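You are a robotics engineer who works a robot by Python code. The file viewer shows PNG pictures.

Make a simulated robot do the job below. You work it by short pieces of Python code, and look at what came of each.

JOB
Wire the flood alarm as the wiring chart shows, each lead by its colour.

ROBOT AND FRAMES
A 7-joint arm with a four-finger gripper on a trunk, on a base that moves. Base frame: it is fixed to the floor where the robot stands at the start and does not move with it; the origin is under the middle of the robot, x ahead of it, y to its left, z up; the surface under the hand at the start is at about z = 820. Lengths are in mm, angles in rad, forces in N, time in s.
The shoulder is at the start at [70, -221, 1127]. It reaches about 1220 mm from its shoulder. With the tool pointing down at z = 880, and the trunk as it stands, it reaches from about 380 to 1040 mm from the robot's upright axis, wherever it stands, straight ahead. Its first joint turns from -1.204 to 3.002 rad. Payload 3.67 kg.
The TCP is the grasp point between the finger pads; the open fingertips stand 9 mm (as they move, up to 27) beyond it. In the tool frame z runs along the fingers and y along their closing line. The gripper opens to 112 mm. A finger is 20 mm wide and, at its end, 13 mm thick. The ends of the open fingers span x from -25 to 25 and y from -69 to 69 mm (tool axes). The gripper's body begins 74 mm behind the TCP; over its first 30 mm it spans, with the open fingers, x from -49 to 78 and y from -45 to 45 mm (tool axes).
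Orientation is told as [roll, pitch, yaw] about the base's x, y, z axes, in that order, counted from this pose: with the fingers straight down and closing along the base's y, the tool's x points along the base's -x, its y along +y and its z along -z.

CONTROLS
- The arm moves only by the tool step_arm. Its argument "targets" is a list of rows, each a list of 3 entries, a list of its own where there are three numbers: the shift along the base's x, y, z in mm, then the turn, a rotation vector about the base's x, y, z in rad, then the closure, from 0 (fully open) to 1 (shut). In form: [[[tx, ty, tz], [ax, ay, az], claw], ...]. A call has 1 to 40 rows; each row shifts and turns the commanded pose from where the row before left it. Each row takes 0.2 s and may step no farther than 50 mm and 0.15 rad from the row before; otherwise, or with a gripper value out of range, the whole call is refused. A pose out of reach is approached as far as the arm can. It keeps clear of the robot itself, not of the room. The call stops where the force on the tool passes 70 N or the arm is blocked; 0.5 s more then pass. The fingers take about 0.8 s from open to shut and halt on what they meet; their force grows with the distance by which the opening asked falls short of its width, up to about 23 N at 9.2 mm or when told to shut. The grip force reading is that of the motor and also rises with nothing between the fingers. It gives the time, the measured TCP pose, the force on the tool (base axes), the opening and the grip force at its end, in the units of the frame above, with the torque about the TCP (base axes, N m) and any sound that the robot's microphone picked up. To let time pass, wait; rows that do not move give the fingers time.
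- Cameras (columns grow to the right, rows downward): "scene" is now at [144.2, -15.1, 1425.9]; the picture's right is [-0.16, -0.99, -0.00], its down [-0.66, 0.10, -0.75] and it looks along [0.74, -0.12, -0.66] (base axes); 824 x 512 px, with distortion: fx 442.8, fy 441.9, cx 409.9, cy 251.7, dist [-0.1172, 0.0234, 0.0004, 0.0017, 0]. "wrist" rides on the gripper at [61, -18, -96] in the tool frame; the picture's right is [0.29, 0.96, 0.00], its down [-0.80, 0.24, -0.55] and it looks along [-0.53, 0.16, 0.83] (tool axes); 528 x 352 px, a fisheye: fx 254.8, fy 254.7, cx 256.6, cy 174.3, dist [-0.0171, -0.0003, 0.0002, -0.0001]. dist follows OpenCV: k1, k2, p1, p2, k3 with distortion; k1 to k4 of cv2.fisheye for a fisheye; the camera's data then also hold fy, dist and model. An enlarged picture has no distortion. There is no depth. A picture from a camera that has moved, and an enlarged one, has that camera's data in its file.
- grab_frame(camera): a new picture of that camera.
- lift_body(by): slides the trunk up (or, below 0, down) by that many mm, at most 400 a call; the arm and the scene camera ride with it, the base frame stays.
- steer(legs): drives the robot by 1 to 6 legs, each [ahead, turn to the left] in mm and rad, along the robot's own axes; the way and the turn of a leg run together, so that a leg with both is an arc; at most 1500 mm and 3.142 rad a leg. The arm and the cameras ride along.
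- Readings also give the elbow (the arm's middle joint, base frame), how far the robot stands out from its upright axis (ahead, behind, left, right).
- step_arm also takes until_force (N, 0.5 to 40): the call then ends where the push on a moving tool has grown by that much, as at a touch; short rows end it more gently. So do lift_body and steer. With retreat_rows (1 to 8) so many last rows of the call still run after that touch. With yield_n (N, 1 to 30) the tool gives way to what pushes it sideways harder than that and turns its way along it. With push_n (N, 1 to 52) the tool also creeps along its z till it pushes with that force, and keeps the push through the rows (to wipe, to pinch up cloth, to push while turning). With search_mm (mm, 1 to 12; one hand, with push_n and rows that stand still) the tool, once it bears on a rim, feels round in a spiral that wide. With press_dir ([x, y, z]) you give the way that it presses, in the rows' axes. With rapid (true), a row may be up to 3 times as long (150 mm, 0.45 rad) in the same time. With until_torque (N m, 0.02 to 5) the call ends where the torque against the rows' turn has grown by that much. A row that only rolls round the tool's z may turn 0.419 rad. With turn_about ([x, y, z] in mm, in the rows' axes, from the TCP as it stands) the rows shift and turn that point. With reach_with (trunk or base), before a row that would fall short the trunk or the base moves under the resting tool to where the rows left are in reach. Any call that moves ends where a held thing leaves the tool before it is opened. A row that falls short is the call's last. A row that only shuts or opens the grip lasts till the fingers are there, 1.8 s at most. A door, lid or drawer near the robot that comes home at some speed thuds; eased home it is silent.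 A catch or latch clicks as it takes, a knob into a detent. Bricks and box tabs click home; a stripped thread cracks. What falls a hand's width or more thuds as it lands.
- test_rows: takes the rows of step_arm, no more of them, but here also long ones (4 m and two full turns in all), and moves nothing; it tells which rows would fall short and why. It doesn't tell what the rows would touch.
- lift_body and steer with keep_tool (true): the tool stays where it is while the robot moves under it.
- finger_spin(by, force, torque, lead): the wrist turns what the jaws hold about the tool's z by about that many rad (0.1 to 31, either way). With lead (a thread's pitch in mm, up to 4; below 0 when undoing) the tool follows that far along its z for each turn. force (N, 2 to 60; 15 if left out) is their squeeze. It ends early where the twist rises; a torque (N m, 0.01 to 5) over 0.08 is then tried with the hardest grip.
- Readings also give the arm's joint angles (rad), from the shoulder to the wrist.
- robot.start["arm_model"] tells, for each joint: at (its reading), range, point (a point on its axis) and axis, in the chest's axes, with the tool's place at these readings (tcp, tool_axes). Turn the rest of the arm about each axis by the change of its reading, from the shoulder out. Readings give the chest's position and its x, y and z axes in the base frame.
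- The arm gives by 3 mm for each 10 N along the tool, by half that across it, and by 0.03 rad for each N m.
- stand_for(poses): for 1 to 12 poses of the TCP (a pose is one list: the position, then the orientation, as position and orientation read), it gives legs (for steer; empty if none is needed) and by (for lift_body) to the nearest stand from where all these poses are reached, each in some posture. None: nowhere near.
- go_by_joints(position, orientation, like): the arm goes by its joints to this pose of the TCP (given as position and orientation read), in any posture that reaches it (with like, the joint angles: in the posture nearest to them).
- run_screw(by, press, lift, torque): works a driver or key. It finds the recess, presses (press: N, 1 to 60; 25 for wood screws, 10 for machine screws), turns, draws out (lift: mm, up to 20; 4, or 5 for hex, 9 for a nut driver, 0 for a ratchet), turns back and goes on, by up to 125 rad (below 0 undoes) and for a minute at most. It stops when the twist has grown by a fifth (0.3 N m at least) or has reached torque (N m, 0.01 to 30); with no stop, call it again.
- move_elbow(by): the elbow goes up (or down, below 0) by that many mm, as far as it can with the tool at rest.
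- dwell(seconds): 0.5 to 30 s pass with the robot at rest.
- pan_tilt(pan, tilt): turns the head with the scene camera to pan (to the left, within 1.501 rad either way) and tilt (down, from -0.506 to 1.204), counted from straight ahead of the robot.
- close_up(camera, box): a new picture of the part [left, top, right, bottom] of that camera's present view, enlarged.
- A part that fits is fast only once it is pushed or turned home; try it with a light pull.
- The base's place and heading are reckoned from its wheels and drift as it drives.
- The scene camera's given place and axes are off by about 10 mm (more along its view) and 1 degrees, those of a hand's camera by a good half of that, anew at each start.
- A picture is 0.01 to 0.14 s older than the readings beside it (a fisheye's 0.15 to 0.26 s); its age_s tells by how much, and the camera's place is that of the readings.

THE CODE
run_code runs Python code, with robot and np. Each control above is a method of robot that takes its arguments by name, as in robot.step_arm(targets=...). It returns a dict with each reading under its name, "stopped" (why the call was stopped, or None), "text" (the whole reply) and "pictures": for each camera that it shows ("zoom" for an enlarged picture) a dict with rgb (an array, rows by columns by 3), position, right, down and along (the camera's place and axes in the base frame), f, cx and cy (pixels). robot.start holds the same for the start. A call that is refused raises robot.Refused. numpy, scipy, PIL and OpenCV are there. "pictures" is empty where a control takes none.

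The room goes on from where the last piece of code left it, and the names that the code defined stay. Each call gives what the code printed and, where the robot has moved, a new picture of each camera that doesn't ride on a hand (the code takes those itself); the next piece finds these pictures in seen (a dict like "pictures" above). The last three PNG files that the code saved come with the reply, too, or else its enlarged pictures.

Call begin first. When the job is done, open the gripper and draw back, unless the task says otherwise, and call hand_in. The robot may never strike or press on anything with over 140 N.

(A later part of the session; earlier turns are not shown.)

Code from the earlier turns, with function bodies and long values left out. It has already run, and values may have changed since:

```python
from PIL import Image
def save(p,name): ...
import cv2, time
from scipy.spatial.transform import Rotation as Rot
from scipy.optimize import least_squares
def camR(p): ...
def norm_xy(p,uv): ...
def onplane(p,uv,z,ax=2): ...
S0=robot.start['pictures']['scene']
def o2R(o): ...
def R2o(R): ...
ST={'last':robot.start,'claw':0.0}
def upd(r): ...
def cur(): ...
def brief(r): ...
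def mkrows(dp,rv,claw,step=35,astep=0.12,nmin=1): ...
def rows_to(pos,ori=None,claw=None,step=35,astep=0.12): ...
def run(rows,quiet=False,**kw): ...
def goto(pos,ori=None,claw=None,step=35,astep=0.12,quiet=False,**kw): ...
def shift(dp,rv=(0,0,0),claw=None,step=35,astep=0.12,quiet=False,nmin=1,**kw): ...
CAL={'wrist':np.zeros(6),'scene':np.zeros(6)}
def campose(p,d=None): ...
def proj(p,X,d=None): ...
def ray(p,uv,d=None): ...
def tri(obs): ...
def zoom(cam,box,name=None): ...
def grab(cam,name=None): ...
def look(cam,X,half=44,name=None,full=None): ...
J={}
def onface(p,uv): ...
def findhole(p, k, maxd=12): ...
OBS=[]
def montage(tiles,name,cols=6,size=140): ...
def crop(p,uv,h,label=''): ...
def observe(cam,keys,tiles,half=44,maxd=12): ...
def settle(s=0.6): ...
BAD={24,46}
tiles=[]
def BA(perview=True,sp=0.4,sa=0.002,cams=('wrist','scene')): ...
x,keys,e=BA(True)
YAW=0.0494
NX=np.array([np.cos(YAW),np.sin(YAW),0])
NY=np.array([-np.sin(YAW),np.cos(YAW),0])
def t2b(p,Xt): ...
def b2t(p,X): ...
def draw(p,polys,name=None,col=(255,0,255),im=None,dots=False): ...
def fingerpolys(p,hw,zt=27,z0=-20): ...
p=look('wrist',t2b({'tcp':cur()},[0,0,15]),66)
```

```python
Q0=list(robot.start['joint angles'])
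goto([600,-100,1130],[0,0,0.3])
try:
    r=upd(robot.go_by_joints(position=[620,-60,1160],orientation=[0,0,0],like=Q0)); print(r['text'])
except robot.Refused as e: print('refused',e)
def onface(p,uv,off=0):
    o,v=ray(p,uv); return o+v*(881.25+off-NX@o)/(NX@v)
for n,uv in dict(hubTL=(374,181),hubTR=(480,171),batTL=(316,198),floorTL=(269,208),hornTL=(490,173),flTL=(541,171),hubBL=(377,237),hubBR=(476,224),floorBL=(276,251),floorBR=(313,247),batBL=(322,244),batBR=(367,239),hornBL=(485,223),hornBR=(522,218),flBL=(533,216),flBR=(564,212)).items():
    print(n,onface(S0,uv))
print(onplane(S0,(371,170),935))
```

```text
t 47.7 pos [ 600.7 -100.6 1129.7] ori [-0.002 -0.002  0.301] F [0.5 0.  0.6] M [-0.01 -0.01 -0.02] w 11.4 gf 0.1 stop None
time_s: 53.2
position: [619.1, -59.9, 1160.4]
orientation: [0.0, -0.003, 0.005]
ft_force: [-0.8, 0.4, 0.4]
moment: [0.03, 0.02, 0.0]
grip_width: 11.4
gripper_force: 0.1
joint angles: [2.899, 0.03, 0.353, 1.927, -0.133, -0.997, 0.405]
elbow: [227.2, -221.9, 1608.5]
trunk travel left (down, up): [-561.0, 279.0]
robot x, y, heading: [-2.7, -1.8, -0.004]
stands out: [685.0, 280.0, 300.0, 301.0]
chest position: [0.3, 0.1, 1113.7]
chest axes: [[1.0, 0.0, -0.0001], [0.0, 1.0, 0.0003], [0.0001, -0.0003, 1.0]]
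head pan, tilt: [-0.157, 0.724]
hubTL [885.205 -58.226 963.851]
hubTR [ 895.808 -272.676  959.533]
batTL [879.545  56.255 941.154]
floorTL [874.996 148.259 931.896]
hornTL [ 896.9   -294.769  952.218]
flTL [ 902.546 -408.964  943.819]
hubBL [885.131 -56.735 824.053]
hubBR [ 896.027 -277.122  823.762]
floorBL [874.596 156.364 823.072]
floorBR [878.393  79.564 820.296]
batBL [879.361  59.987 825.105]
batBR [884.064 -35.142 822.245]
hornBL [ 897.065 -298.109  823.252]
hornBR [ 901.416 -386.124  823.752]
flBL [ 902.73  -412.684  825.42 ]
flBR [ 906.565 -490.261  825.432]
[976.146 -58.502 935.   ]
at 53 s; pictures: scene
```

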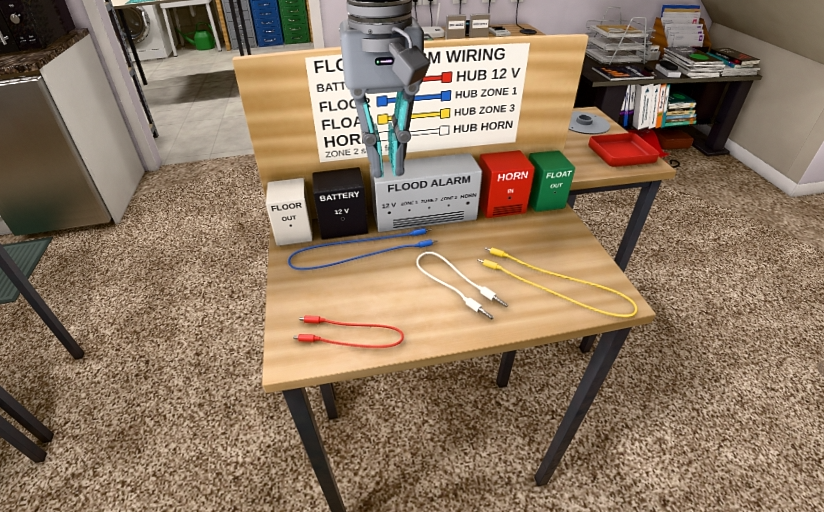

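```python
goto([620,-60,1250],[0,0,0]); settle()
def F(s,t,z): return NX*(881.25+s)+NY*t+np.array([0,0,z])   # face frame: s into the box, t to the left
pA=look('scene',F(0,-212,890),75); 
draw(pA,[[F(0,-90,z),F(0,-335,z)] for z in (820,930,940,950,960)],'a.png')
pB=look('scene',F(0,20,890),68); 
draw(pB,[[F(0,120,z),F(0,-90,z)] for z in (820,920,930,940,950)],'b.png')
pC=look('scene',F(0,-440,890),68); 
draw(pC,[[F(0,-340,z),F(0,-540,z)] for z in (820,920,930,940,950)],'c.png')
```

```text
t 54.2 pos [ 621.7  -60.3 1249.9] ori [ 0.004  0.004 -0.002] F [-0.2  0.6  1. ] M [ 0.03 -0.02 -0.03] w 11.4 gf 0.0 stop None
at 55 s; pictures: scene, a.png, b.png, c.png
```

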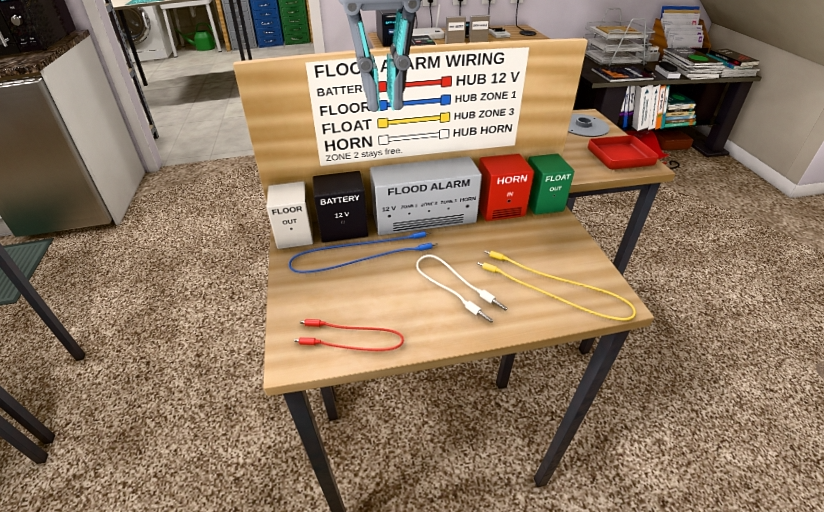

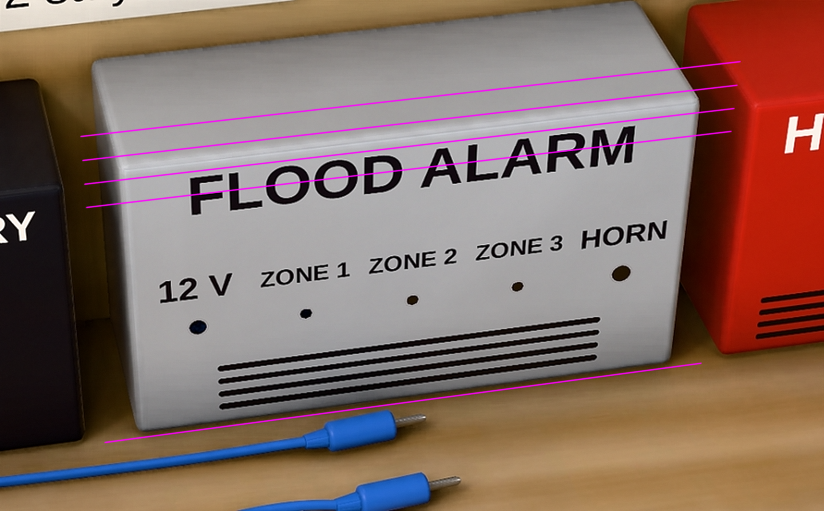

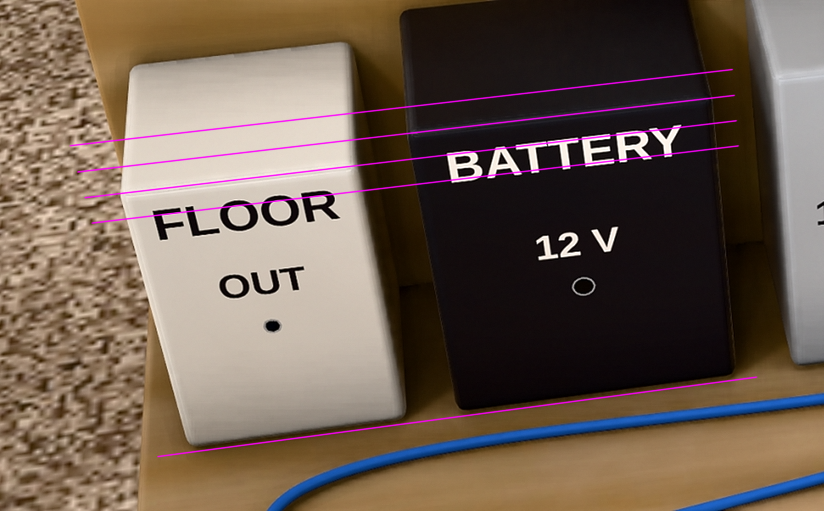

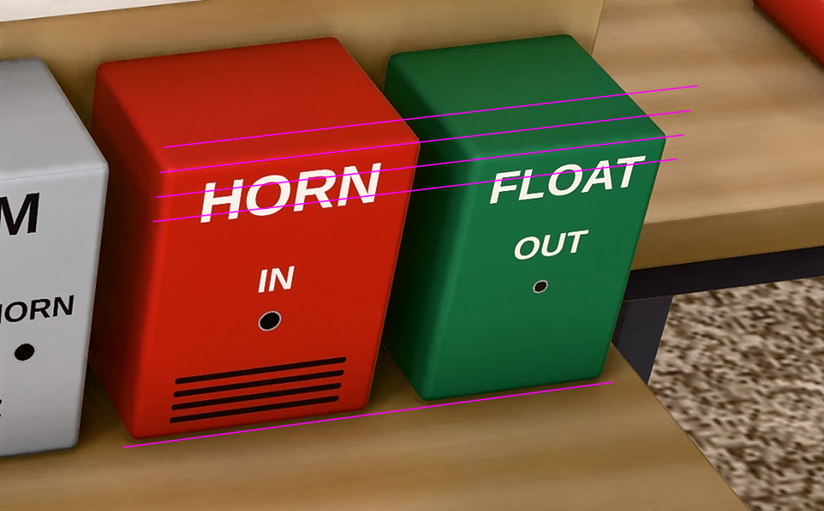

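```python
goto([720,-30,870],[0,0,0]); settle()
r=shift([0,0,-30],step=2,until_force=3); print(r['text'])
r=settle(); print(r['text'])
shift([0,0,60])
```

```text
t 57.6 pos [720.3 -29.9 872.4] ori [ 0.     0.001 -0.006] F [-0.4 -0.3  0.1] M [-0.01 -0.01 -0.03] w 11.4 gf 0.0 stop None
t 61.4 pos [720.7 -30.  847. ] ori [ 0.     0.001 -0.006] F [-0.3 -0.3  0.8] M [0.   0.03 0.02] w 11.4 gf 0.1 stop stopped in row 14: the force on the tool changed by as much as was asked; the commanded pose now lies on the row's line, as far along as the tool got
time_s: 61.4
position: [720.7, -30.0, 847.0]
orientation: [0.0, 0.001, -0.006]
ft_force: [-0.3, -0.3, 0.8]
moment: [0.0, 0.03, 0.02]
grip_width: 11.4
gripper_force: 0.1
joint angles: [2.353, -0.14, 0.257, 1.799, -0.164, -0.553, 0.422]
elbow: [460.1, -138.8, 1457.1]
joints allow a turn about the tool's z of: [0.698, -4.189]
trunk travel left (down, up): [-569.0, 271.0]
robot x, y, heading: [-2.7, -1.8, -0.004]
stands out: [789.0, 280.0, 300.0, 300.0]
chest position: [0.6, -0.3, 1120.3]
chest axes: [[1.0, 0.0, -0.0001], [0.0, 1.0, 0.0001], [0.0001, -0.0001, 1.0]]
head pan, tilt: [-0.157, 0.724]
stopped in row 14: the force on the tool changed by as much as was asked; the commanded pose now lies on the row's line, as far along as the tool got
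time_s: 62.0
position: [720.7, -30.1, 847.0]
orientation: [0.0, 0.001, -0.006]
ft_force: [0.3, -0.4, 0.9]
mean force: [-0.14, 0.4, 0.91]
moment: [-0.02, 0.01, -0.03]
grip_width: 11.4
gripper_force: 0.0
joint angles: [2.353, -0.14, 0.257, 1.799, -0.164, -0.553, 0.422]
elbow: [460.1, -138.8, 1457.1]
trunk travel left (down, up): [-569.0, 271.0]
robot x, y, heading: [-2.7, -1.8, -0.004]
stands out: [789.0, 280.0, 300.0, 300.0]
chest position: [0.7, -0.3, 1120.3]
chest axes: [[1.0, 0.0, -0.0001], [0.0, 1.0, 0.0002], [0.0001, -0.0002, 1.0]]
head pan, tilt: [-0.157, 0.724]
t 63.0 pos [719.3 -28.2 907.2] ori [ 0.     0.001 -0.006] F [ 0.1 -0.2  0.4] M [-0.01  0.03  0.02] w 11.4 gf 0.0 stop None
at 63 s; pictures: scene
```

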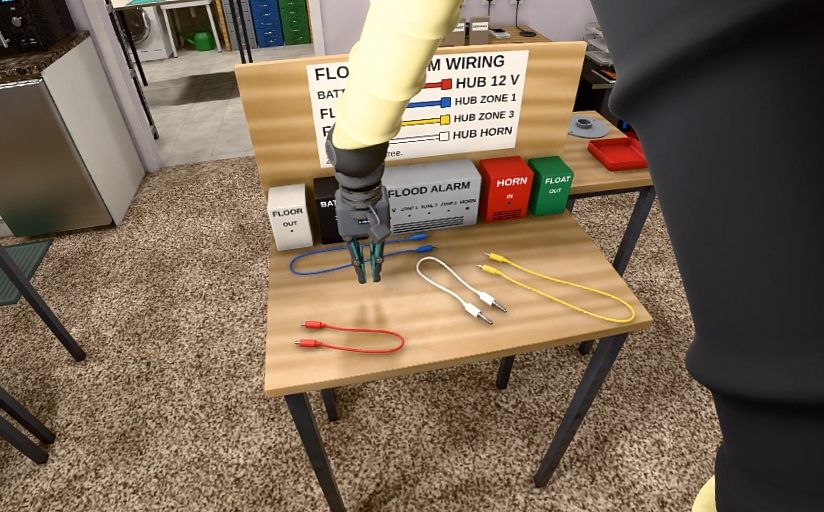

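```python
goto([720,-200,960],[0,0,0.3],claw=0.65)
goto([730,-310,910],[0,0,0.8]); r=settle(); print(r['text'])
W=grab('wrist','a.png')
pY=look('wrist',[765,-275,826],70,'b.png')
pS=look('scene',[765,-275,826],68,'c.png')
```

```text
t 64.7 pos [ 720.2 -202.1  959.6] ori [-0.003 -0.003  0.302] F [-0.5  0.4  0.3] M [-0.05  0.    0.03] w 39.5 gf 0.0 stop None
t 66.2 pos [ 731.  -309.3  910.3] ori [-0.003  0.006  0.799] F [0.1 0.6 0.2] M [-0.06 -0.02 -0.02] w 39.5 gf 0.0 stop None
time_s: 66.8
position: [731.7, -310.8, 910.7]
orientation: [-0.004, 0.005, 0.799]
ft_force: [-0.1, -0.1, 0.5]
mean force: [-0.11, 0.13, -0.02]
moment: [-0.02, -0.04, 0.02]
grip_width: 39.5
gripper_force: 0.0
joint angles: [2.445, 0.374, 0.148, 1.834, -0.614, -0.712, -0.436]
elbow: [411.4, -406.9, 1477.3]
trunk travel left (down, up): [-575.0, 265.0]
robot x, y, heading: [-2.7, -1.8, -0.004]
stands out: [799.0, 280.0, 300.0, 489.0]
chest position: [0.4, -0.5, 1127.3]
chest axes: [[1.0, -0.0001, -0.0003], [0.0001, 1.0, 0.0006], [0.0003, -0.0006, 1.0]]
head pan, tilt: [-0.157, 0.724]
at 67 s; pictures: scene, a.png, b.png, c.png
```

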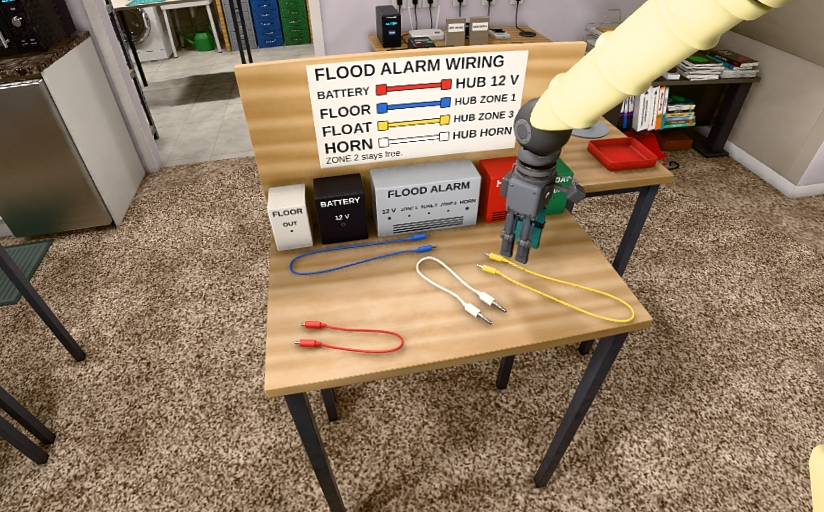

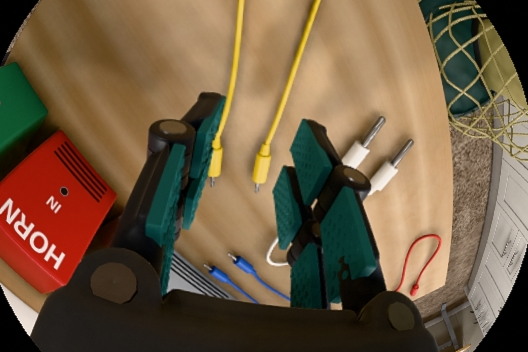

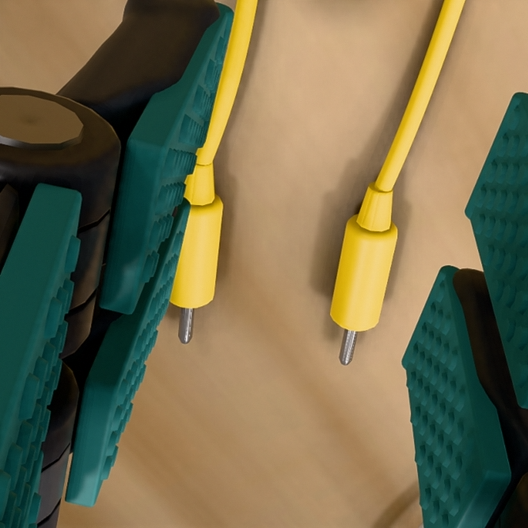

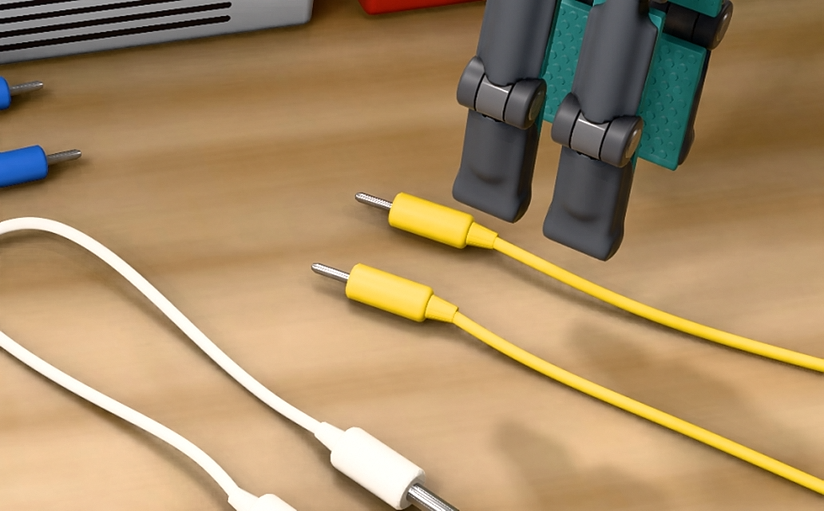

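```python
for n,a,b in [('y2tip',(344,365),(311,266)),('y2relief',(384,186),(456,314)),('y1tip',(185,343),(355,196)),('y1relief',(204,160),(496,241))]:
    X,e=tri([(pY,a),(pS,b)]); print(n,X,e,onplane(pY,a,826),onplane(pS,b,826))
def plugpolys(T,ax,dims):
    # T: centre of the body's front face; ax: unit vector toward the tip; dims: pin len, pin dia, body len, body dia, relief len
    lp,dp,lb,db,lr=dims; ax=np.array(ax,float)/np.linalg.norm(ax)
    u=np.cross(ax,[0,0,1.]); u/=np.linalg.norm(u); v=np.cross(u,ax); th=np.linspace(0,2*np.pi,33)
    c=lambda s,d: T+ax*s+d/2*(np.outer(np.cos(th),u)+np.outer(np.sin(th),v))
    return [c(0,db),c(-lb,db),c(lp-dp/2,dp),c(-lb-lr,5.5),np.array([T+ax*lp])]
tip=onplane(pY,(344,365),826); rel=onplane(pY,(384,186),826); ax=(tip-rel)/np.linalg.norm(tip-rel); print(np.linalg.norm(tip-rel),np.arctan2(ax[1],ax[0]))
DIM={'y':(14,3.5,26,12,10)}
draw(pY,plugpolys(tip-ax*14,ax,DIM['y']),'a.png'); draw(pS,plugpolys(tip-ax*14,ax,DIM['y']),'b.png')
```

```text
y2tip [ 763.524 -241.794  826.759] [0.298 0.298] [ 763.534 -241.516  826.   ] [ 764.684 -242.014  826.   ]
y2relief [ 732.745 -281.862  827.682] [0.655 0.655] [ 732.574 -281.591  826.   ] [ 735.103 -282.343  826.   ]
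y1tip [ 795.054 -265.78   826.749] [0.264 0.264] [ 795.193 -265.554  826.   ] [ 796.217 -266.057  826.   ]
y1relief [ 764.066 -305.427  828.021] [0.527 0.527] [ 764.37  -305.122  826.   ] [ 766.757 -306.228  826.   ]
50.64091810646978 0.9130232432272058
at 67 s; pictures: a.png, b.png
```

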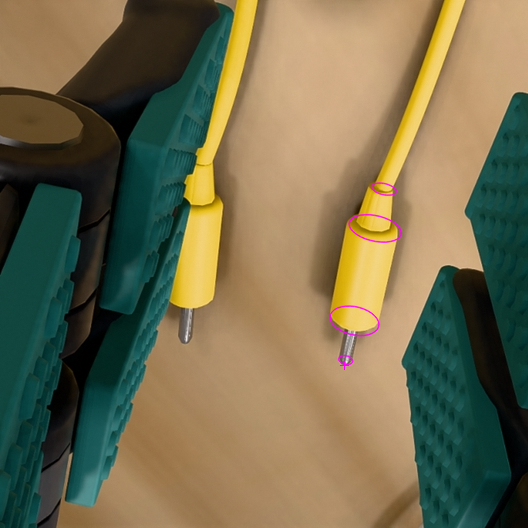

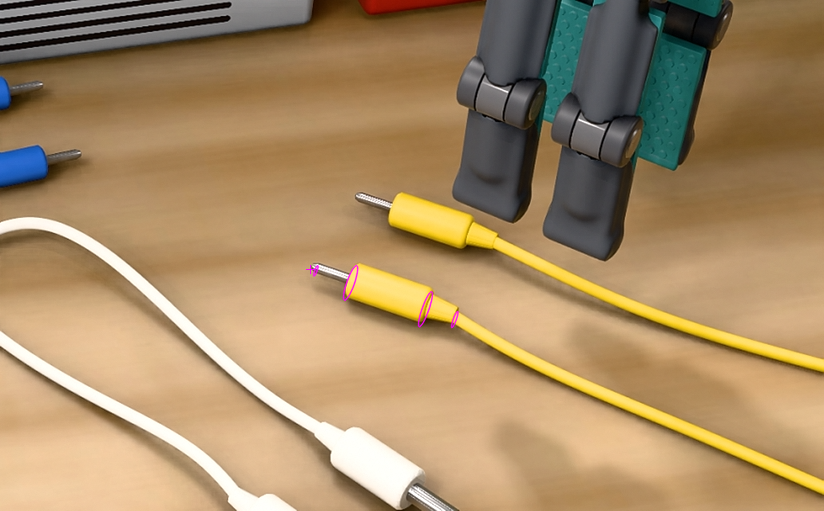

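```python
def fine(pos,ori,tol=0.5,atol=0.005,n=3,quiet=False,**kw):
    Rt=o2R(ori) if np.ndim(ori)==1 else ori
    for i in range(n):
        r=goto(pos,Rt,quiet=True,**kw)
        if r['stopped']: break
        r=settle(0.5); p,R=cur()
        if np.abs(p-pos).max()<tol and Rot.from_matrix(Rt@R.T).magnitude()<atol: break
    if not quiet: print(i,end=' '); brief(r)
    return r
def hd(a): return np.array([np.cos(a),np.sin(a),0.])
tip=np.array([795.1,-265.7,826.3]); h=0.908; ax=hd(h); T=tip-14*ax
G=T-31*ax; G[2]=866
goto([G[0],G[1],905],[0,0,h],claw=0.75)
fine(G,[0,0,h])
p=look('wrist',T-10*ax,55); draw(p,plugpolys(T,ax,DIM['y']),'a.png'); pY=p
p=look('scene',T-10*ax,68); draw(p,plugpolys(T,ax,DIM['y']),'b.png')
```

```text
t 67.7 pos [ 766.5 -301.5  904.2] ori [0.005 0.    0.904] F [-0.8  0.7 -0.3] M [ 0.01 -0.02 -0.01] w 27.5 gf 0.0 stop None
2 t 71.3 pos [ 768.  -300.5  867.2] ori [0.007 0.    0.912] F [0.2 0.3 0.3] M [0.01 0.   0.02] w 27.5 gf 0.0 stop None
at 71 s; pictures: scene, a.png, b.png
```

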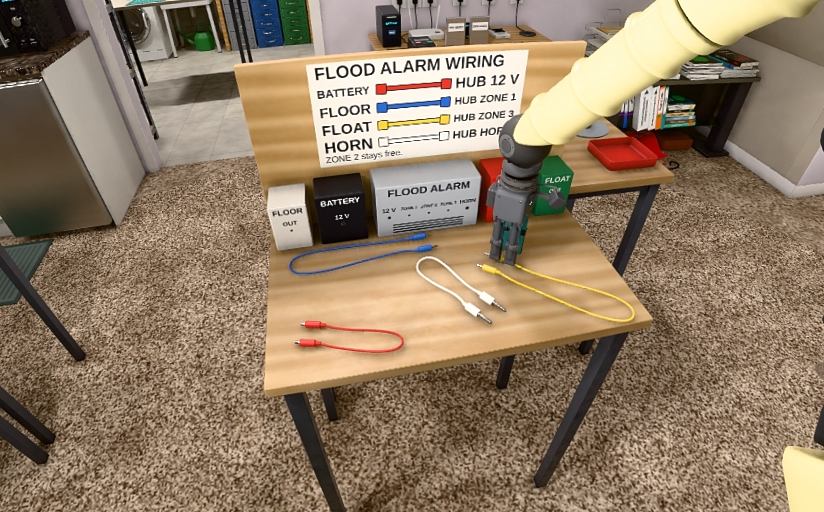

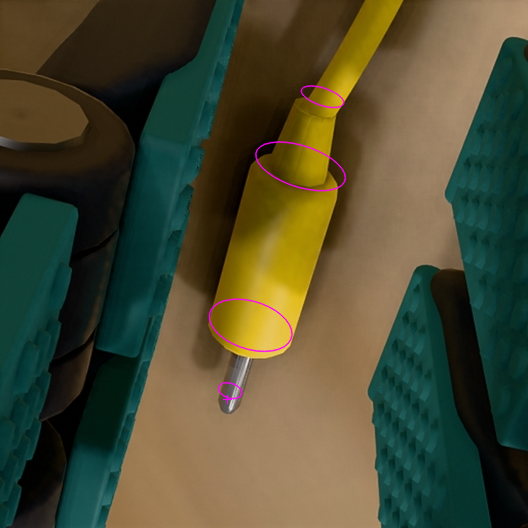

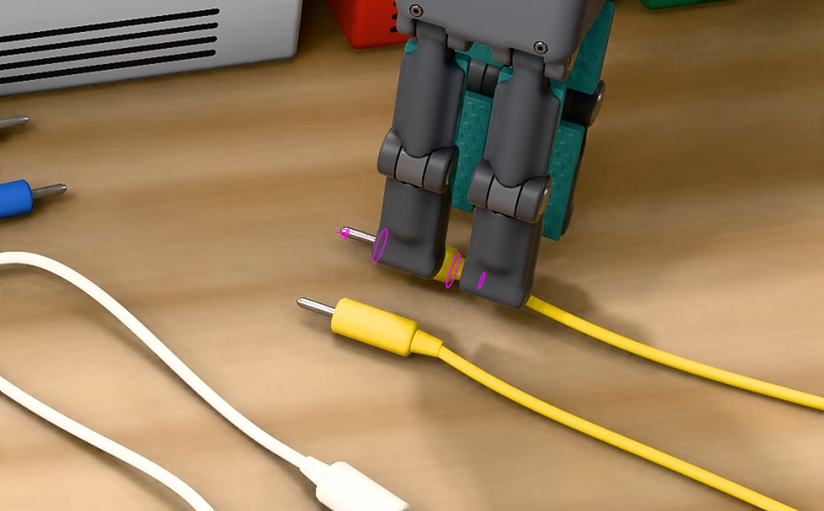

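```python
p0,_=cur()
r=shift([0.6*ax[0],0.6*ax[1],848.2-p0[2]],step=3,until_force=4)
settle(); brief(ST['last'])
r=shift([0,0,0],claw=0.86,nmin=2); r=shift([0,0,0],claw=1.0,nmin=3); settle(); brief(ST['last'])
p=look('wrist',T-10*ax,55,'a.png')
p=look('scene',T-10*ax,68,'b.png')
```

```text
t 73.0 pos [ 770.1 -301.   847.4] ori [0.007 0.    0.912] F [-0.1  0.8  1. ] M [ 0.03  0.03 -0.01] w 27.5 gf 0.0 stop None
t 73.6 pos [ 770.1 -301.1  847.6] ori [0.007 0.    0.912] F [ 0.7 -0.2 -0.3] M [-0.01  0.03  0.03] w 27.5 gf 0.1 stop None
t 74.4 pos [ 769.9 -301.1  847. ] ori [0.007 0.    0.912] F [-0.2  0.  -0.7] M [ 0.05  0.   -0.02] w 15.4 gf 0.0 stop None
t 75.4 pos [ 770.4 -300.9  847.3] ori [0.008 0.    0.912] F [0.1 0.2 1.2] M [ 0.   -0.01 -0.01] w 12.1 gf 23.1 stop None
t 76.0 pos [ 770.4 -300.9  847.3] ori [0.008 0.    0.912] F [ 0.2 -0.3  0.7] M [-0.02  0.01  0.02] w 12.1 gf 22.5 stop None
at 76 s; pictures: scene, a.png, b.png
```

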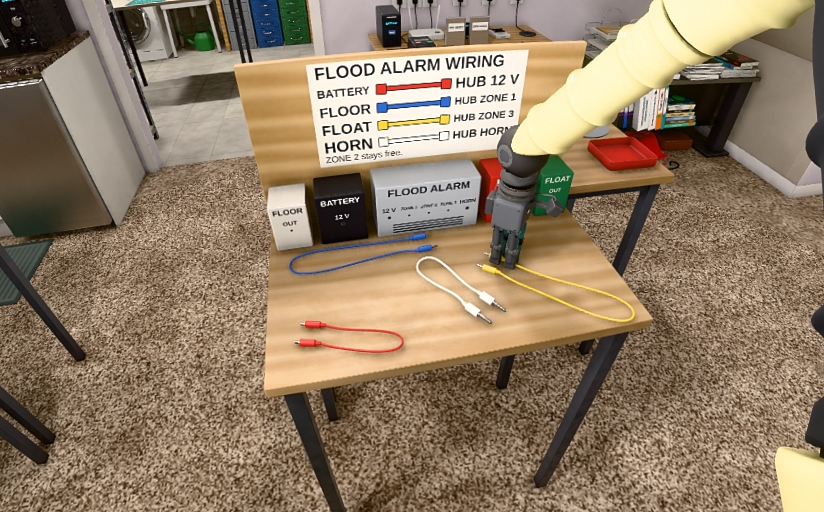

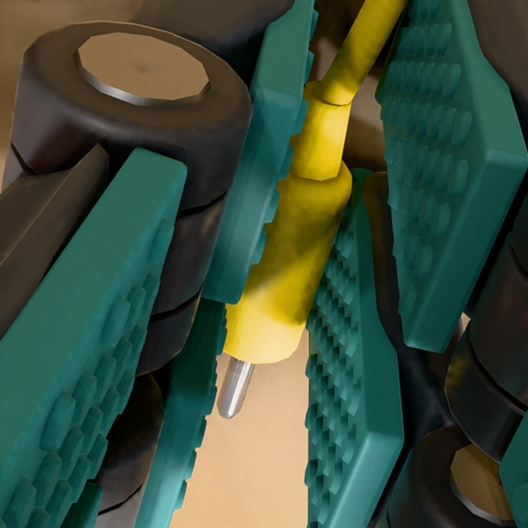

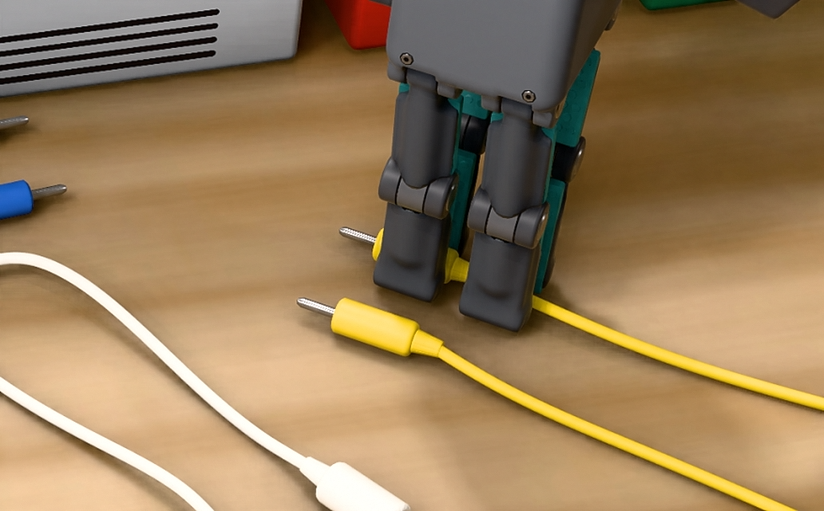

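```python
shift([0,0,44],step=12); settle(); brief(ST['last'])
def inhand(p,Tt,at,dims):
    o,R=p['tcp']; return plugpolys(o+R@np.array(Tt,float),R@np.array(at,float),dims)
def lookt(cam,Xt,half,name=None): return look(cam,t2b({'tcp':cur()},Xt),half,name)
pw=lookt('wrist',[-30,0,21],44); draw(pw,inhand(pw,[-30,0,21],[-1,0,0],DIM['y']),'a.png')
ps=lookt('scene',[-20,0,21],68); draw(ps,inhand(ps,[-30,0,21],[-1,0,0],DIM['y']),'b.png')
```

```text
t 77.3 pos [ 768.5 -301.8  891.5] ori [ 0.009 -0.001  0.913] F [ 0.8 -0.4 -0.3] M [-0.01 -0.03 -0.02] w 12.1 gf 22.7 stop None
t 77.9 pos [ 768.3 -301.8  891.6] ori [ 0.007 -0.001  0.913] F [-0.5  0.7 -0.1] M [-0.04 -0.03  0.03] w 12.1 gf 22.9 stop None
at 78 s; pictures: scene, a.png, b.png
```

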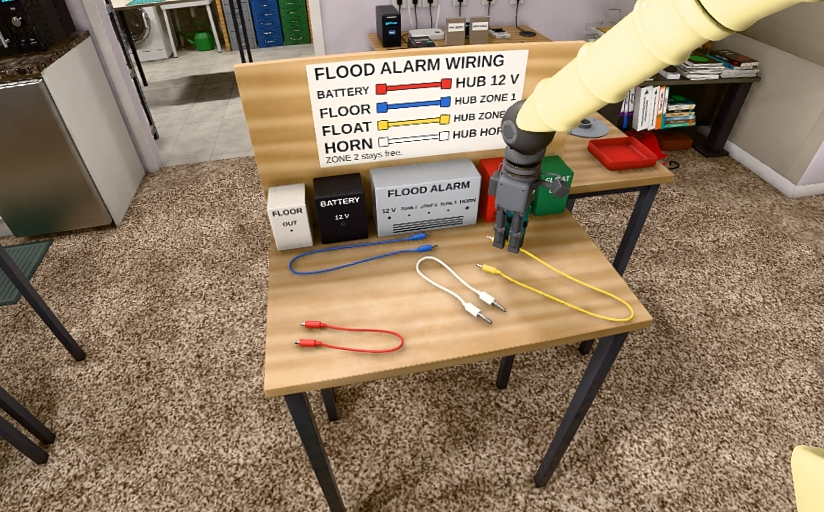

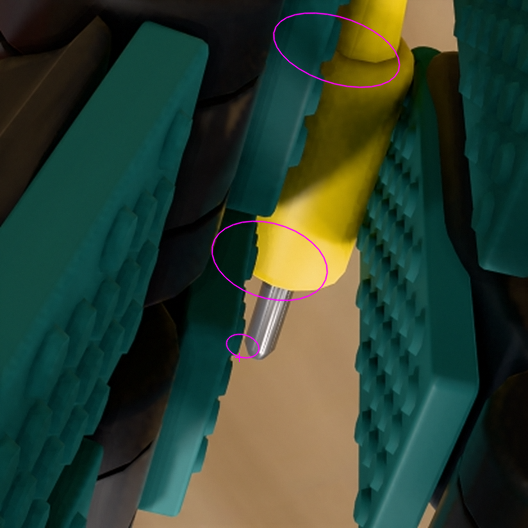

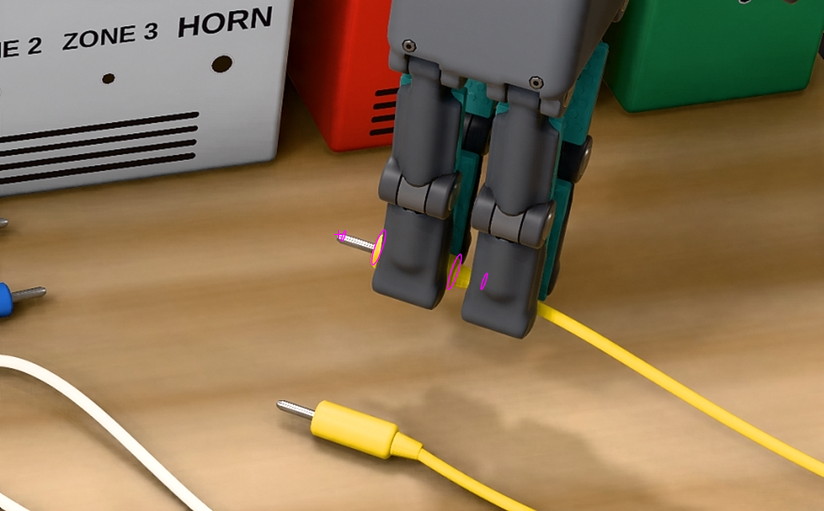

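```python
X,e=tri([(pw,(259,358)),(ps,(337,237))]); print(b2t(pw,X),e)
TIP=b2t(pw,X)
def pre(k,gap,pitch=0.0,yaw=None,tipt=None):
    ori=[0,pitch,YAW if yaw is None else yaw]; R=o2R(ori)
    return J[k]-NX*gap-R@(TIP if tipt is None else tipt),ori
pos,ori=pre('flt',40)
print(robot.test_rows(targets=rows_to(pos,ori))['text'])
goto(pos+[0,0,10],ori,step=20,astep=0.08)
pos,ori=pre('flt',15); fine(pos,ori)
pw=lookt('wrist',[-45,0,21],44); draw(pw,[J['flt'],t2b(pw,TIP)],'a.png')
ps=lookt('scene',[-40,0,21],68); draw(ps,[J['flt'],t2b(ps,TIP)],'b.png')
```

```text
[-43.511   2.066  20.829] [0.144 0.144]
every row is in reach
t 80.7 pos [ 822.7 -459.5  902.5] ori [-0.003 -0.001  0.05 ] F [-0.3  0.6 -0.6] M [ 0.01 -0.03 -0.03] w 12.1 gf 23.0 stop None
2 t 86.2 pos [ 847.5 -459.8  893. ] ori [0.004 0.005 0.049] F [-0.2  0.  -0.7] M [ 0.01  0.01 -0.03] w 12.1 gf 22.9 stop None
at 86 s; pictures: scene, a.png, b.png
```

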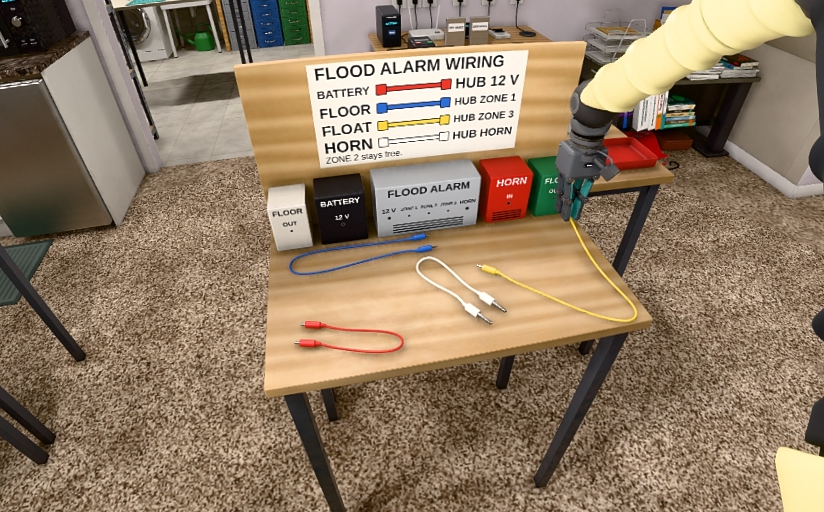

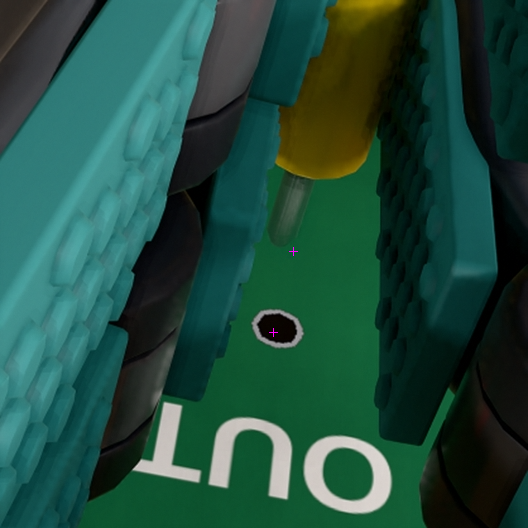

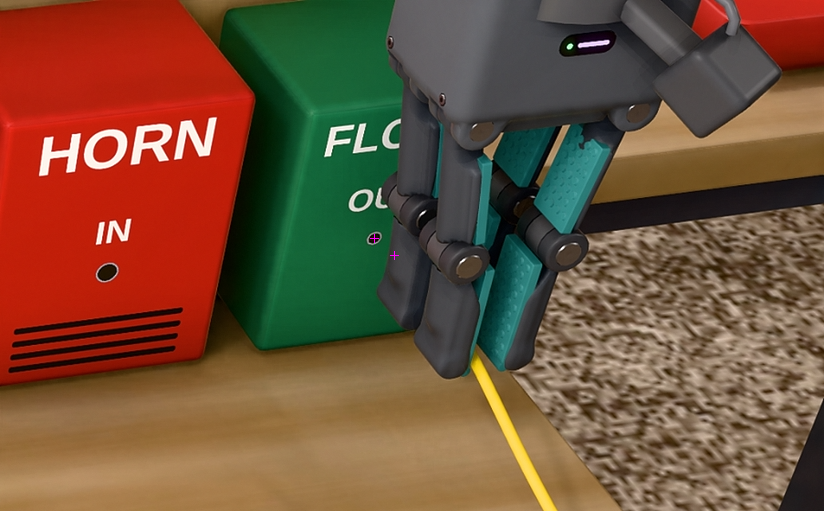

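```python
seenv=set()
for o in OBS:
    p=o['p']
    if p['cam']=='wrist' and o['view'] not in seenv:
        seenv.add(o['view']); print(b2t(p,p['position']),Rot.from_matrix(p['tcp'][1].T@camR(p)).as_rotvec())
print(b2t(pw,pw['position']),Rot.from_matrix(pw['tcp'][1].T@camR(pw)).as_rotvec(),pw['cx'],pw['cy'],pw['f'])
print(b2t(pY,pY['position']),Rot.from_matrix(pY['tcp'][1].T@camR(pY)).as_rotvec())
print(ST['last']['text'])
```

```text
[ 59.991 -18.406 -96.409] [-0.504 -0.374  1.239]
[ 62.304 -18.822 -96.899] [-0.505 -0.376  1.238]
[ 60.512 -19.2   -96.72 ] [-0.505 -0.374  1.238]
[ 60.596 -19.044 -97.39 ] [-0.505 -0.374  1.241]
[ 61.802 -19.023 -97.147] [-0.506 -0.372  1.237]
[ 61.851 -19.08  -96.812] [-0.506 -0.375  1.24 ]
[ 60.828 -17.587 -98.656] [-0.505 -0.372  1.239]
[ 59.677 -18.853 -96.376] [-0.504 -0.375  1.239]
[ 61.451 -18.851 -96.873] [-0.506 -0.378  1.239]
[ 60.467 -18.356 -98.27 ] [-0.507 -0.374  1.241]
[ 61.858 -20.026 -94.896] [-0.505 -0.371  1.241]
[ 60.696 -17.489 -96.085] [-0.504 -0.374  1.239]
[ 61.352 -18.103 -96.665] [-0.507 -0.372  1.238]
[ 61.355 -18.7   -97.95 ] [-0.503 -0.373  1.24 ]
[ 61.983 -18.628 -95.567] [-0.506 -0.376  1.241] 417.2 23.3 1455.3
[ 61.304 -17.82  -97.127] [-0.504 -0.376  1.238]
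time_s: 86.2
position: [847.5, -459.8, 893.0]
orientation: [0.004, 0.005, 0.049]
ft_force: [-0.2, 0.0, -0.7]
mean force: [-0.22, 0.09, -0.28]
moment: [0.01, 0.01, -0.03]
grip_width: 12.1
gripper_force: 22.9
joint angles: [2.257, 0.415, 0.044, 1.396, -0.387, -0.866, -0.089]
elbow: [463.6, -430.0, 1400.7]
trunk travel left (down, up): [-575.0, 265.0]
robot x, y, heading: [-2.7, -1.8, -0.004]
stands out: [904.0, 280.0, 300.0, 520.0]
chest position: [-0.1, -0.6, 1127.3]
chest axes: [[1.0, 0.0, -0.0003], [0.0, 1.0, 0.0006], [0.0003, -0.0006, 1.0]]
head pan, tilt: [-0.157, 0.724]
at 86 s; pictures: none, as the robot has not moved
```

```python
seenv={}
for o in OBS:
    p=o['p']
    if p['cam']=='wrist': seenv[o['view']]=np.concatenate([b2t(p,p['position']),Rot.from_matrix(p['tcp'][1].T@camR(p)).as_rotvec()])
MNT=np.mean(list(seenv.values()),0); MP=MNT[:3]; MR=Rot.from_rotvec(MNT[3:]).as_matrix(); print(MNT)
MODE={'w':1.0}
def campose(p,d=None):
    if d is None: d=CAL[p['cam']] if 'cam' in p else np.zeros(6)
    R=camR(p); U,_,Vt=np.linalg.svd(R); R=U@Vt; o=np.array(p['position'],float)
    if p.get('cam')=='wrist' and 'tcp' in p:
        w=MODE['w']; to,tR=p['tcp']; o2=to+tR@MP; R2=tR@MR
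        o=(1-w)*o+w*o2
        R=R2 if w==1 else R@Rot.from_rotvec(w*Rot.from_matrix(R.T@R2).as_rotvec()).as_matrix()
    return o+R@d[:3], R@Rot.from_rotvec(d[3:]).as_matrix()
for w in (0.5,1.0):
    MODE['w']=w; print('w',w); x,keys,e=BA(False)
x,keys,e=BA(True,sp=0.25,sa=0.001)
```

```text
[ 61.053 -18.681 -96.939  -0.505  -0.374   1.239]
w 0.5
rms mm 0.36182241700813933 max 1.2169209163625456
wrist [ 5.421 -2.241 -0.126 -0.011 -0.008 -0.   ] [0.239 0.368 0.158 0.001 0.001 0.   ]
scene [ 2.904 -3.433  9.217  0.005 -0.009  0.002] [4.697 8.328 1.66  0.009 0.005 0.002]
v12 [886.481 -84.166 870.251] [0.187 0.203 0.252]
z1 [ 888.486 -126.012  870.147] [0.216 0.213 0.253]
z2 [ 890.557 -167.849  870.109] [0.215 0.204 0.251]
z3 [ 892.855 -209.72   869.989] [0.221 0.197 0.251]
hh [ 895.025 -251.586  870.104] [0.215 0.192 0.252]
floor [876.981 116.856 870.005] [0.279 0.252 0.272]
bat [882.057  11.857 870.089] [0.222 0.186 0.259]
horn [ 899.417 -345.251  870.34 ] [0.244 0.214 0.266]
flt [ 905.081 -452.217  870.26 ] [0.373 0.225 0.282]
w 1.0
rms mm 0.4543694610401163 max 1.3911128310743228
wrist [ 5.458 -2.145 -0.408 -0.009 -0.007  0.001] [0.239 0.369 0.158 0.001 0.001 0.   ]
scene [ 0.521 -3.113  9.598  0.004 -0.007  0.003] [4.712 8.328 1.672 0.009 0.005 0.002]
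v12 [886.437 -83.636 869.588] [0.187 0.203 0.252]
z1 [ 888.632 -125.389  869.365] [0.217 0.213 0.254]
z2 [ 890.707 -167.327  869.292] [0.215 0.204 0.252]
z3 [ 893.017 -209.286  869.137] [0.221 0.197 0.251]
hh [ 895.228 -251.227  869.293] [0.216 0.192 0.252]
floor [876.937 117.309 869.683] [0.279 0.252 0.272]
bat [882.075  12.138 869.846] [0.222 0.186 0.26 ]
horn [ 899.457 -344.928  869.534] [0.244 0.214 0.267]
flt [ 904.587 -451.918  869.719] [0.373 0.225 0.282]
rms mm 0.09319541103795373 max 0.3882887799979748
wrist [ 5.068 -1.545 -0.498 -0.009 -0.009  0.001] [0.544 0.683 0.385 0.002 0.001 0.001]
scene [ 1.893 -3.422  8.835  0.005 -0.008  0.004] [4.88  8.334 1.859 0.009 0.005 0.002]
v12 [887.025 -84.404 870.165] [0.402 0.493 0.585]
z1 [ 888.915 -126.387  870.181] [0.407 0.506 0.588]
z2 [ 890.865 -168.304  870.154] [0.399 0.503 0.587]
z3 [ 893.037 -210.228  870.049] [0.405 0.496 0.589]
hh [ 895.039 -252.116  870.109] [0.413 0.486 0.594]
floor [877.866 116.681 870.096] [0.636 0.543 0.636]
bat [882.566  11.329 870.251] [0.496 0.459 0.582]
horn [ 899.347 -345.925  870.167] [0.503 0.508 0.616]
flt [ 904.418 -452.823  870.213] [0.687 0.503 0.652]
[[ 0.14   0.033 -0.133 -0.176  0.625  0.127]
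 [-0.001 -0.187  0.138  0.904 -0.583 -0.107]
 [ 0.02   0.305  0.107 -1.449  0.142 -0.462]
 [-0.076  0.263  0.164 -0.929 -0.578 -0.088]
 [ 0.167 -0.49  -0.084  1.95   1.124 -0.868]
 [-0.161 -0.113  0.016  0.466 -0.721  0.068]
 [ 0.262  0.214  0.027 -0.864  0.949  0.652]
 [-0.148 -0.143 -0.004  0.598 -0.648  0.082]
 [-0.17  -0.112  0.036  0.528 -0.733  0.153]
 [ 0.256  0.419 -0.256 -1.807  1.422  0.106]
 [-0.135 -0.31  -0.012  1.25  -0.564  0.278]
 [ 0.009  0.014  0.089 -0.038  0.076 -0.063]
 [-0.155 -0.06   0.014  0.284 -0.783  0.084]
 [ 0.004  0.164 -0.103 -0.802  0.181  0.047]]
at 86 s; pictures: none, as the robot has not moved
```

```python
MODE['w']=0.5; x,keys,e=BA(True,sp=0.25,sa=0.001)
CAL['wrist']=x[:6].copy(); CAL['scene']=x[6:12].copy()
for i,k in enumerate(keys): J[k]=x[12+3*i:15+3*i].copy()
A=np.array([J[k] for k in J]); sl=np.polyfit(A[:,1],A[:,0],1); YAW=float(-np.arctan(sl[0])); NX=hd(YAW); NY=hd(YAW+np.pi/2); FS=float(np.mean(A@NX)); print('yaw',YAW,'face',FS,A@NX-FS)
def F(s,t,z): return NX*(FS+s)+NY*t+np.array([0,0,z])
MODE['w']=1.0
def rayT(p,uv):
    d=CAL['wrist']; n=norm_xy(p,uv)[0]; v=MR@Rot.from_rotvec(d[3:]).as_matrix()@np.array([n[0],n[1],1]); return MP+MR@d[:3],v/np.linalg.norm(v)
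def atx(p,uv,xt):
    o,v=rayT(p,uv); return o+v*(xt-o[0])/v[0]
def onface(p,uv,off=0):
    o,v=ray(p,uv); return o+v*(FS+off-NX@o)/(NX@v)
print(atx(pw,(280,245),-43.5))
TIP=atx(pw,(280,245),-43.5)
def offs(k,name=None,maxd=5):
    p=lookt('wrist',TIP,44); b=findhole(p,k,maxd); tipb=t2b(p,TIP); gap=FS-NX@tipb
    if b is None:
        if name: draw(p,[tipb],name)
        print('no hole; gap',round(gap,2),'by map',(J[k]-tipb)@NY,(J[k]-tipb)[2]); return None,p
    Hh=onface(p,b[1]); d=np.array([gap,(Hh-tipb)@NY,(Hh-tipb)[2]])
    print('gap,left,up',d,' hole vs map',(Hh-J[k])@NY,(Hh-J[k])[2],'dia',round(b[2],2))
    if name: draw(p,[Hh,tipb,np.array([tipb,tipb+NX*gap])],name)
    return d,p
def fshift(s,t,z,**kw): return shift(NX*s+NY*t+np.array([0,0,z]),**kw)
for i in range(3):
    d,p=offs('flt','a.png')
    fshift(d[0]-6,d[1],d[2],step=4); settle()
d,p=offs('flt','a.png')
```

```text
rms mm 0.08669076990109476 max 0.39191198079946227
wrist [ 4.88  -1.515 -0.524 -0.008 -0.009  0.   ] [0.544 0.683 0.384 0.002 0.001 0.001]
scene [ 1.256 -3.313  9.161  0.005 -0.006  0.003] [4.876 8.331 1.866 0.009 0.005 0.002]
v12 [886.812 -84.715 870.23 ] [0.402 0.493 0.585]
z1 [ 888.73  -126.678  870.286] [0.407 0.507 0.588]
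z2 [ 890.691 -168.575  870.302] [0.399 0.503 0.587]
z3 [ 892.878 -210.483  870.236] [0.406 0.496 0.589]
hh [ 894.911 -252.366  870.317] [0.413 0.487 0.594]
floor [877.26  116.114 870.095] [0.635 0.543 0.636]
bat [882.245  11.086 870.2  ] [0.496 0.459 0.582]
horn [ 899.404 -346.234  870.399] [0.503 0.508 0.616]
flt [ 904.699 -453.233  870.414] [0.687 0.502 0.652]
[[ 0.184 -0.029 -0.228  0.126  0.783  0.226]
 [-0.007 -0.018  0.129  0.103 -0.269  0.107]
 [ 0.122  0.261 -0.057 -1.24   0.629 -0.361]
 [ 0.11   0.173  0.152 -0.514  0.297 -0.233]
 [ 0.072 -0.292 -0.004  1.189  0.438 -0.524]
 [-0.168  0.046 -0.007 -0.182 -0.715 -0.005]
 [-0.002  0.124  0.171 -0.535 -0.45   0.574]
 [-0.053 -0.218 -0.     0.936 -0.269  0.13 ]
 [-0.038 -0.199  0.077  0.916 -0.122  0.123]
 [ 0.255 -0.005 -0.212 -0.026  1.315 -0.193]
 [-0.094  0.128 -0.001 -0.503 -0.381 -0.01 ]
 [-0.109 -0.141  0.02   0.581 -0.452  0.053]
 [-0.337 -0.101 -0.01   0.448 -1.596  0.166]
 [ 0.079  0.267 -0.031 -1.381  0.697 -0.052]]
yaw 0.04813710817491397 face 881.7155623601344 [-0.007 -0.11  -0.168  0.     0.016  0.115  0.041 -0.014  0.127]
[-43.5     1.131  19.42 ]
gap,left,up [13.921  2.838 -1.646]  hole vs map 0.27714474846251547 1.308412018893364 dia 4.37
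t 87.3 pos [ 854.2 -456.5  890.4] ori [ 0.001 -0.006  0.048] F [ 0.2 -0.1 -0.9] M [-0.03  0.01  0.02] w 12.1 gf 22.8 stop None
gap,left,up [ 6.232 -0.4   -0.852]  hole vs map 0.3822511639963523 1.177641243174321 dia 3.83
t 88.2 pos [ 854.6 -455.4  892.4] ori [ 0.001 -0.006  0.048] F [ 0.6 -0.4  0.1] M [ 0.03  0.01 -0.03] w 12.1 gf 23.0 stop None
gap,left,up [ 6.403 -0.056 -0.764]  hole vs map 1.3345596014437897 1.965527782388449 dia 4.27
t 89.3 pos [ 854.8 -456.7  889.6] ori [ 0.001 -0.006  0.048] F [ 0.1 -0.2  0.1] M [-0.03  0.01 -0.03] w 12.1 gf 22.9 stop None
gap,left,up [6.465 0.464 0.6  ]  hole vs map 0.5567015486841755 0.7290269652121424 dia 4.35
at 90 s; pictures: scene, a.png
```

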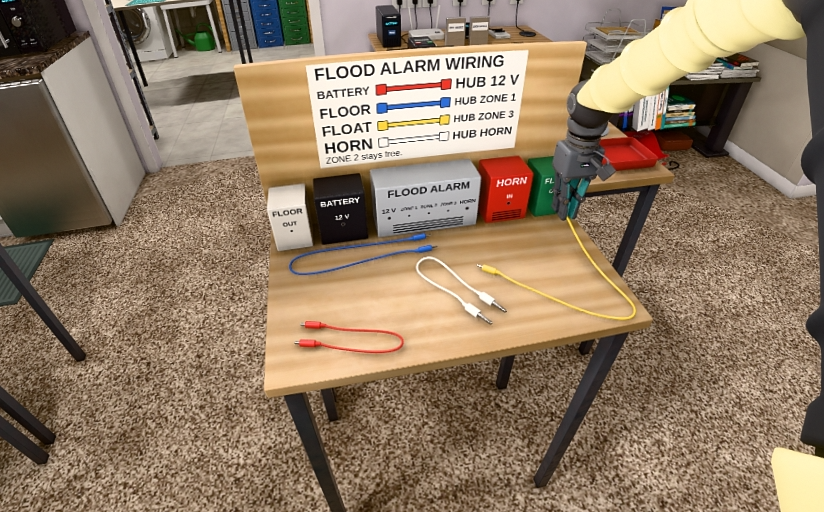

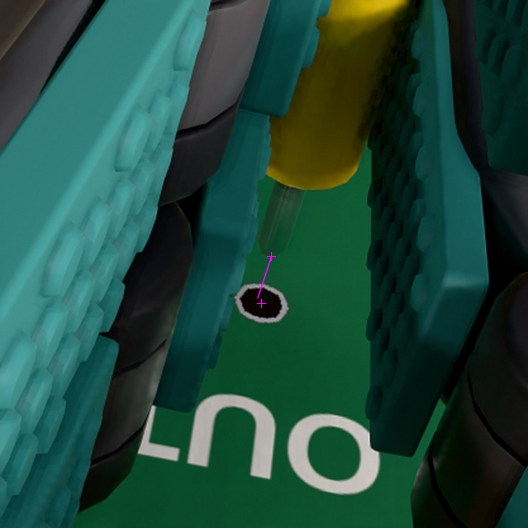

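```python
fshift(0,0.4,0)
r=fshift(11,0,0,step=1,until_force=4); r=settle(); print(r['mean force'])
d,p=offs('flt','a.png')
```

```text
t 90.2 pos [ 854.7 -456.7  889.7] ori [ 0.001 -0.006  0.048] F [0.7 0.5 0.1] M [-0.01  0.01  0.01] w 12.1 gf 22.6 stop None
t 92.8 pos [ 862.9 -457.9  890.9] ori [ 0.004 -0.007  0.047] F [-1.   0.3  1.2] M [ 0.01 -0.01  0.03] w 12.1 gf 22.6 stop stopped in row 10: the force on the tool changed by as much as was asked; the commanded pose now lies on the row's line, as far along as the tool got
[-1.79, 0.42, 0.87]
no hole; gap -1.79 by map 1.4910396766096778 -1.3765826225558158
at 93 s; pictures: scene, a.png
```

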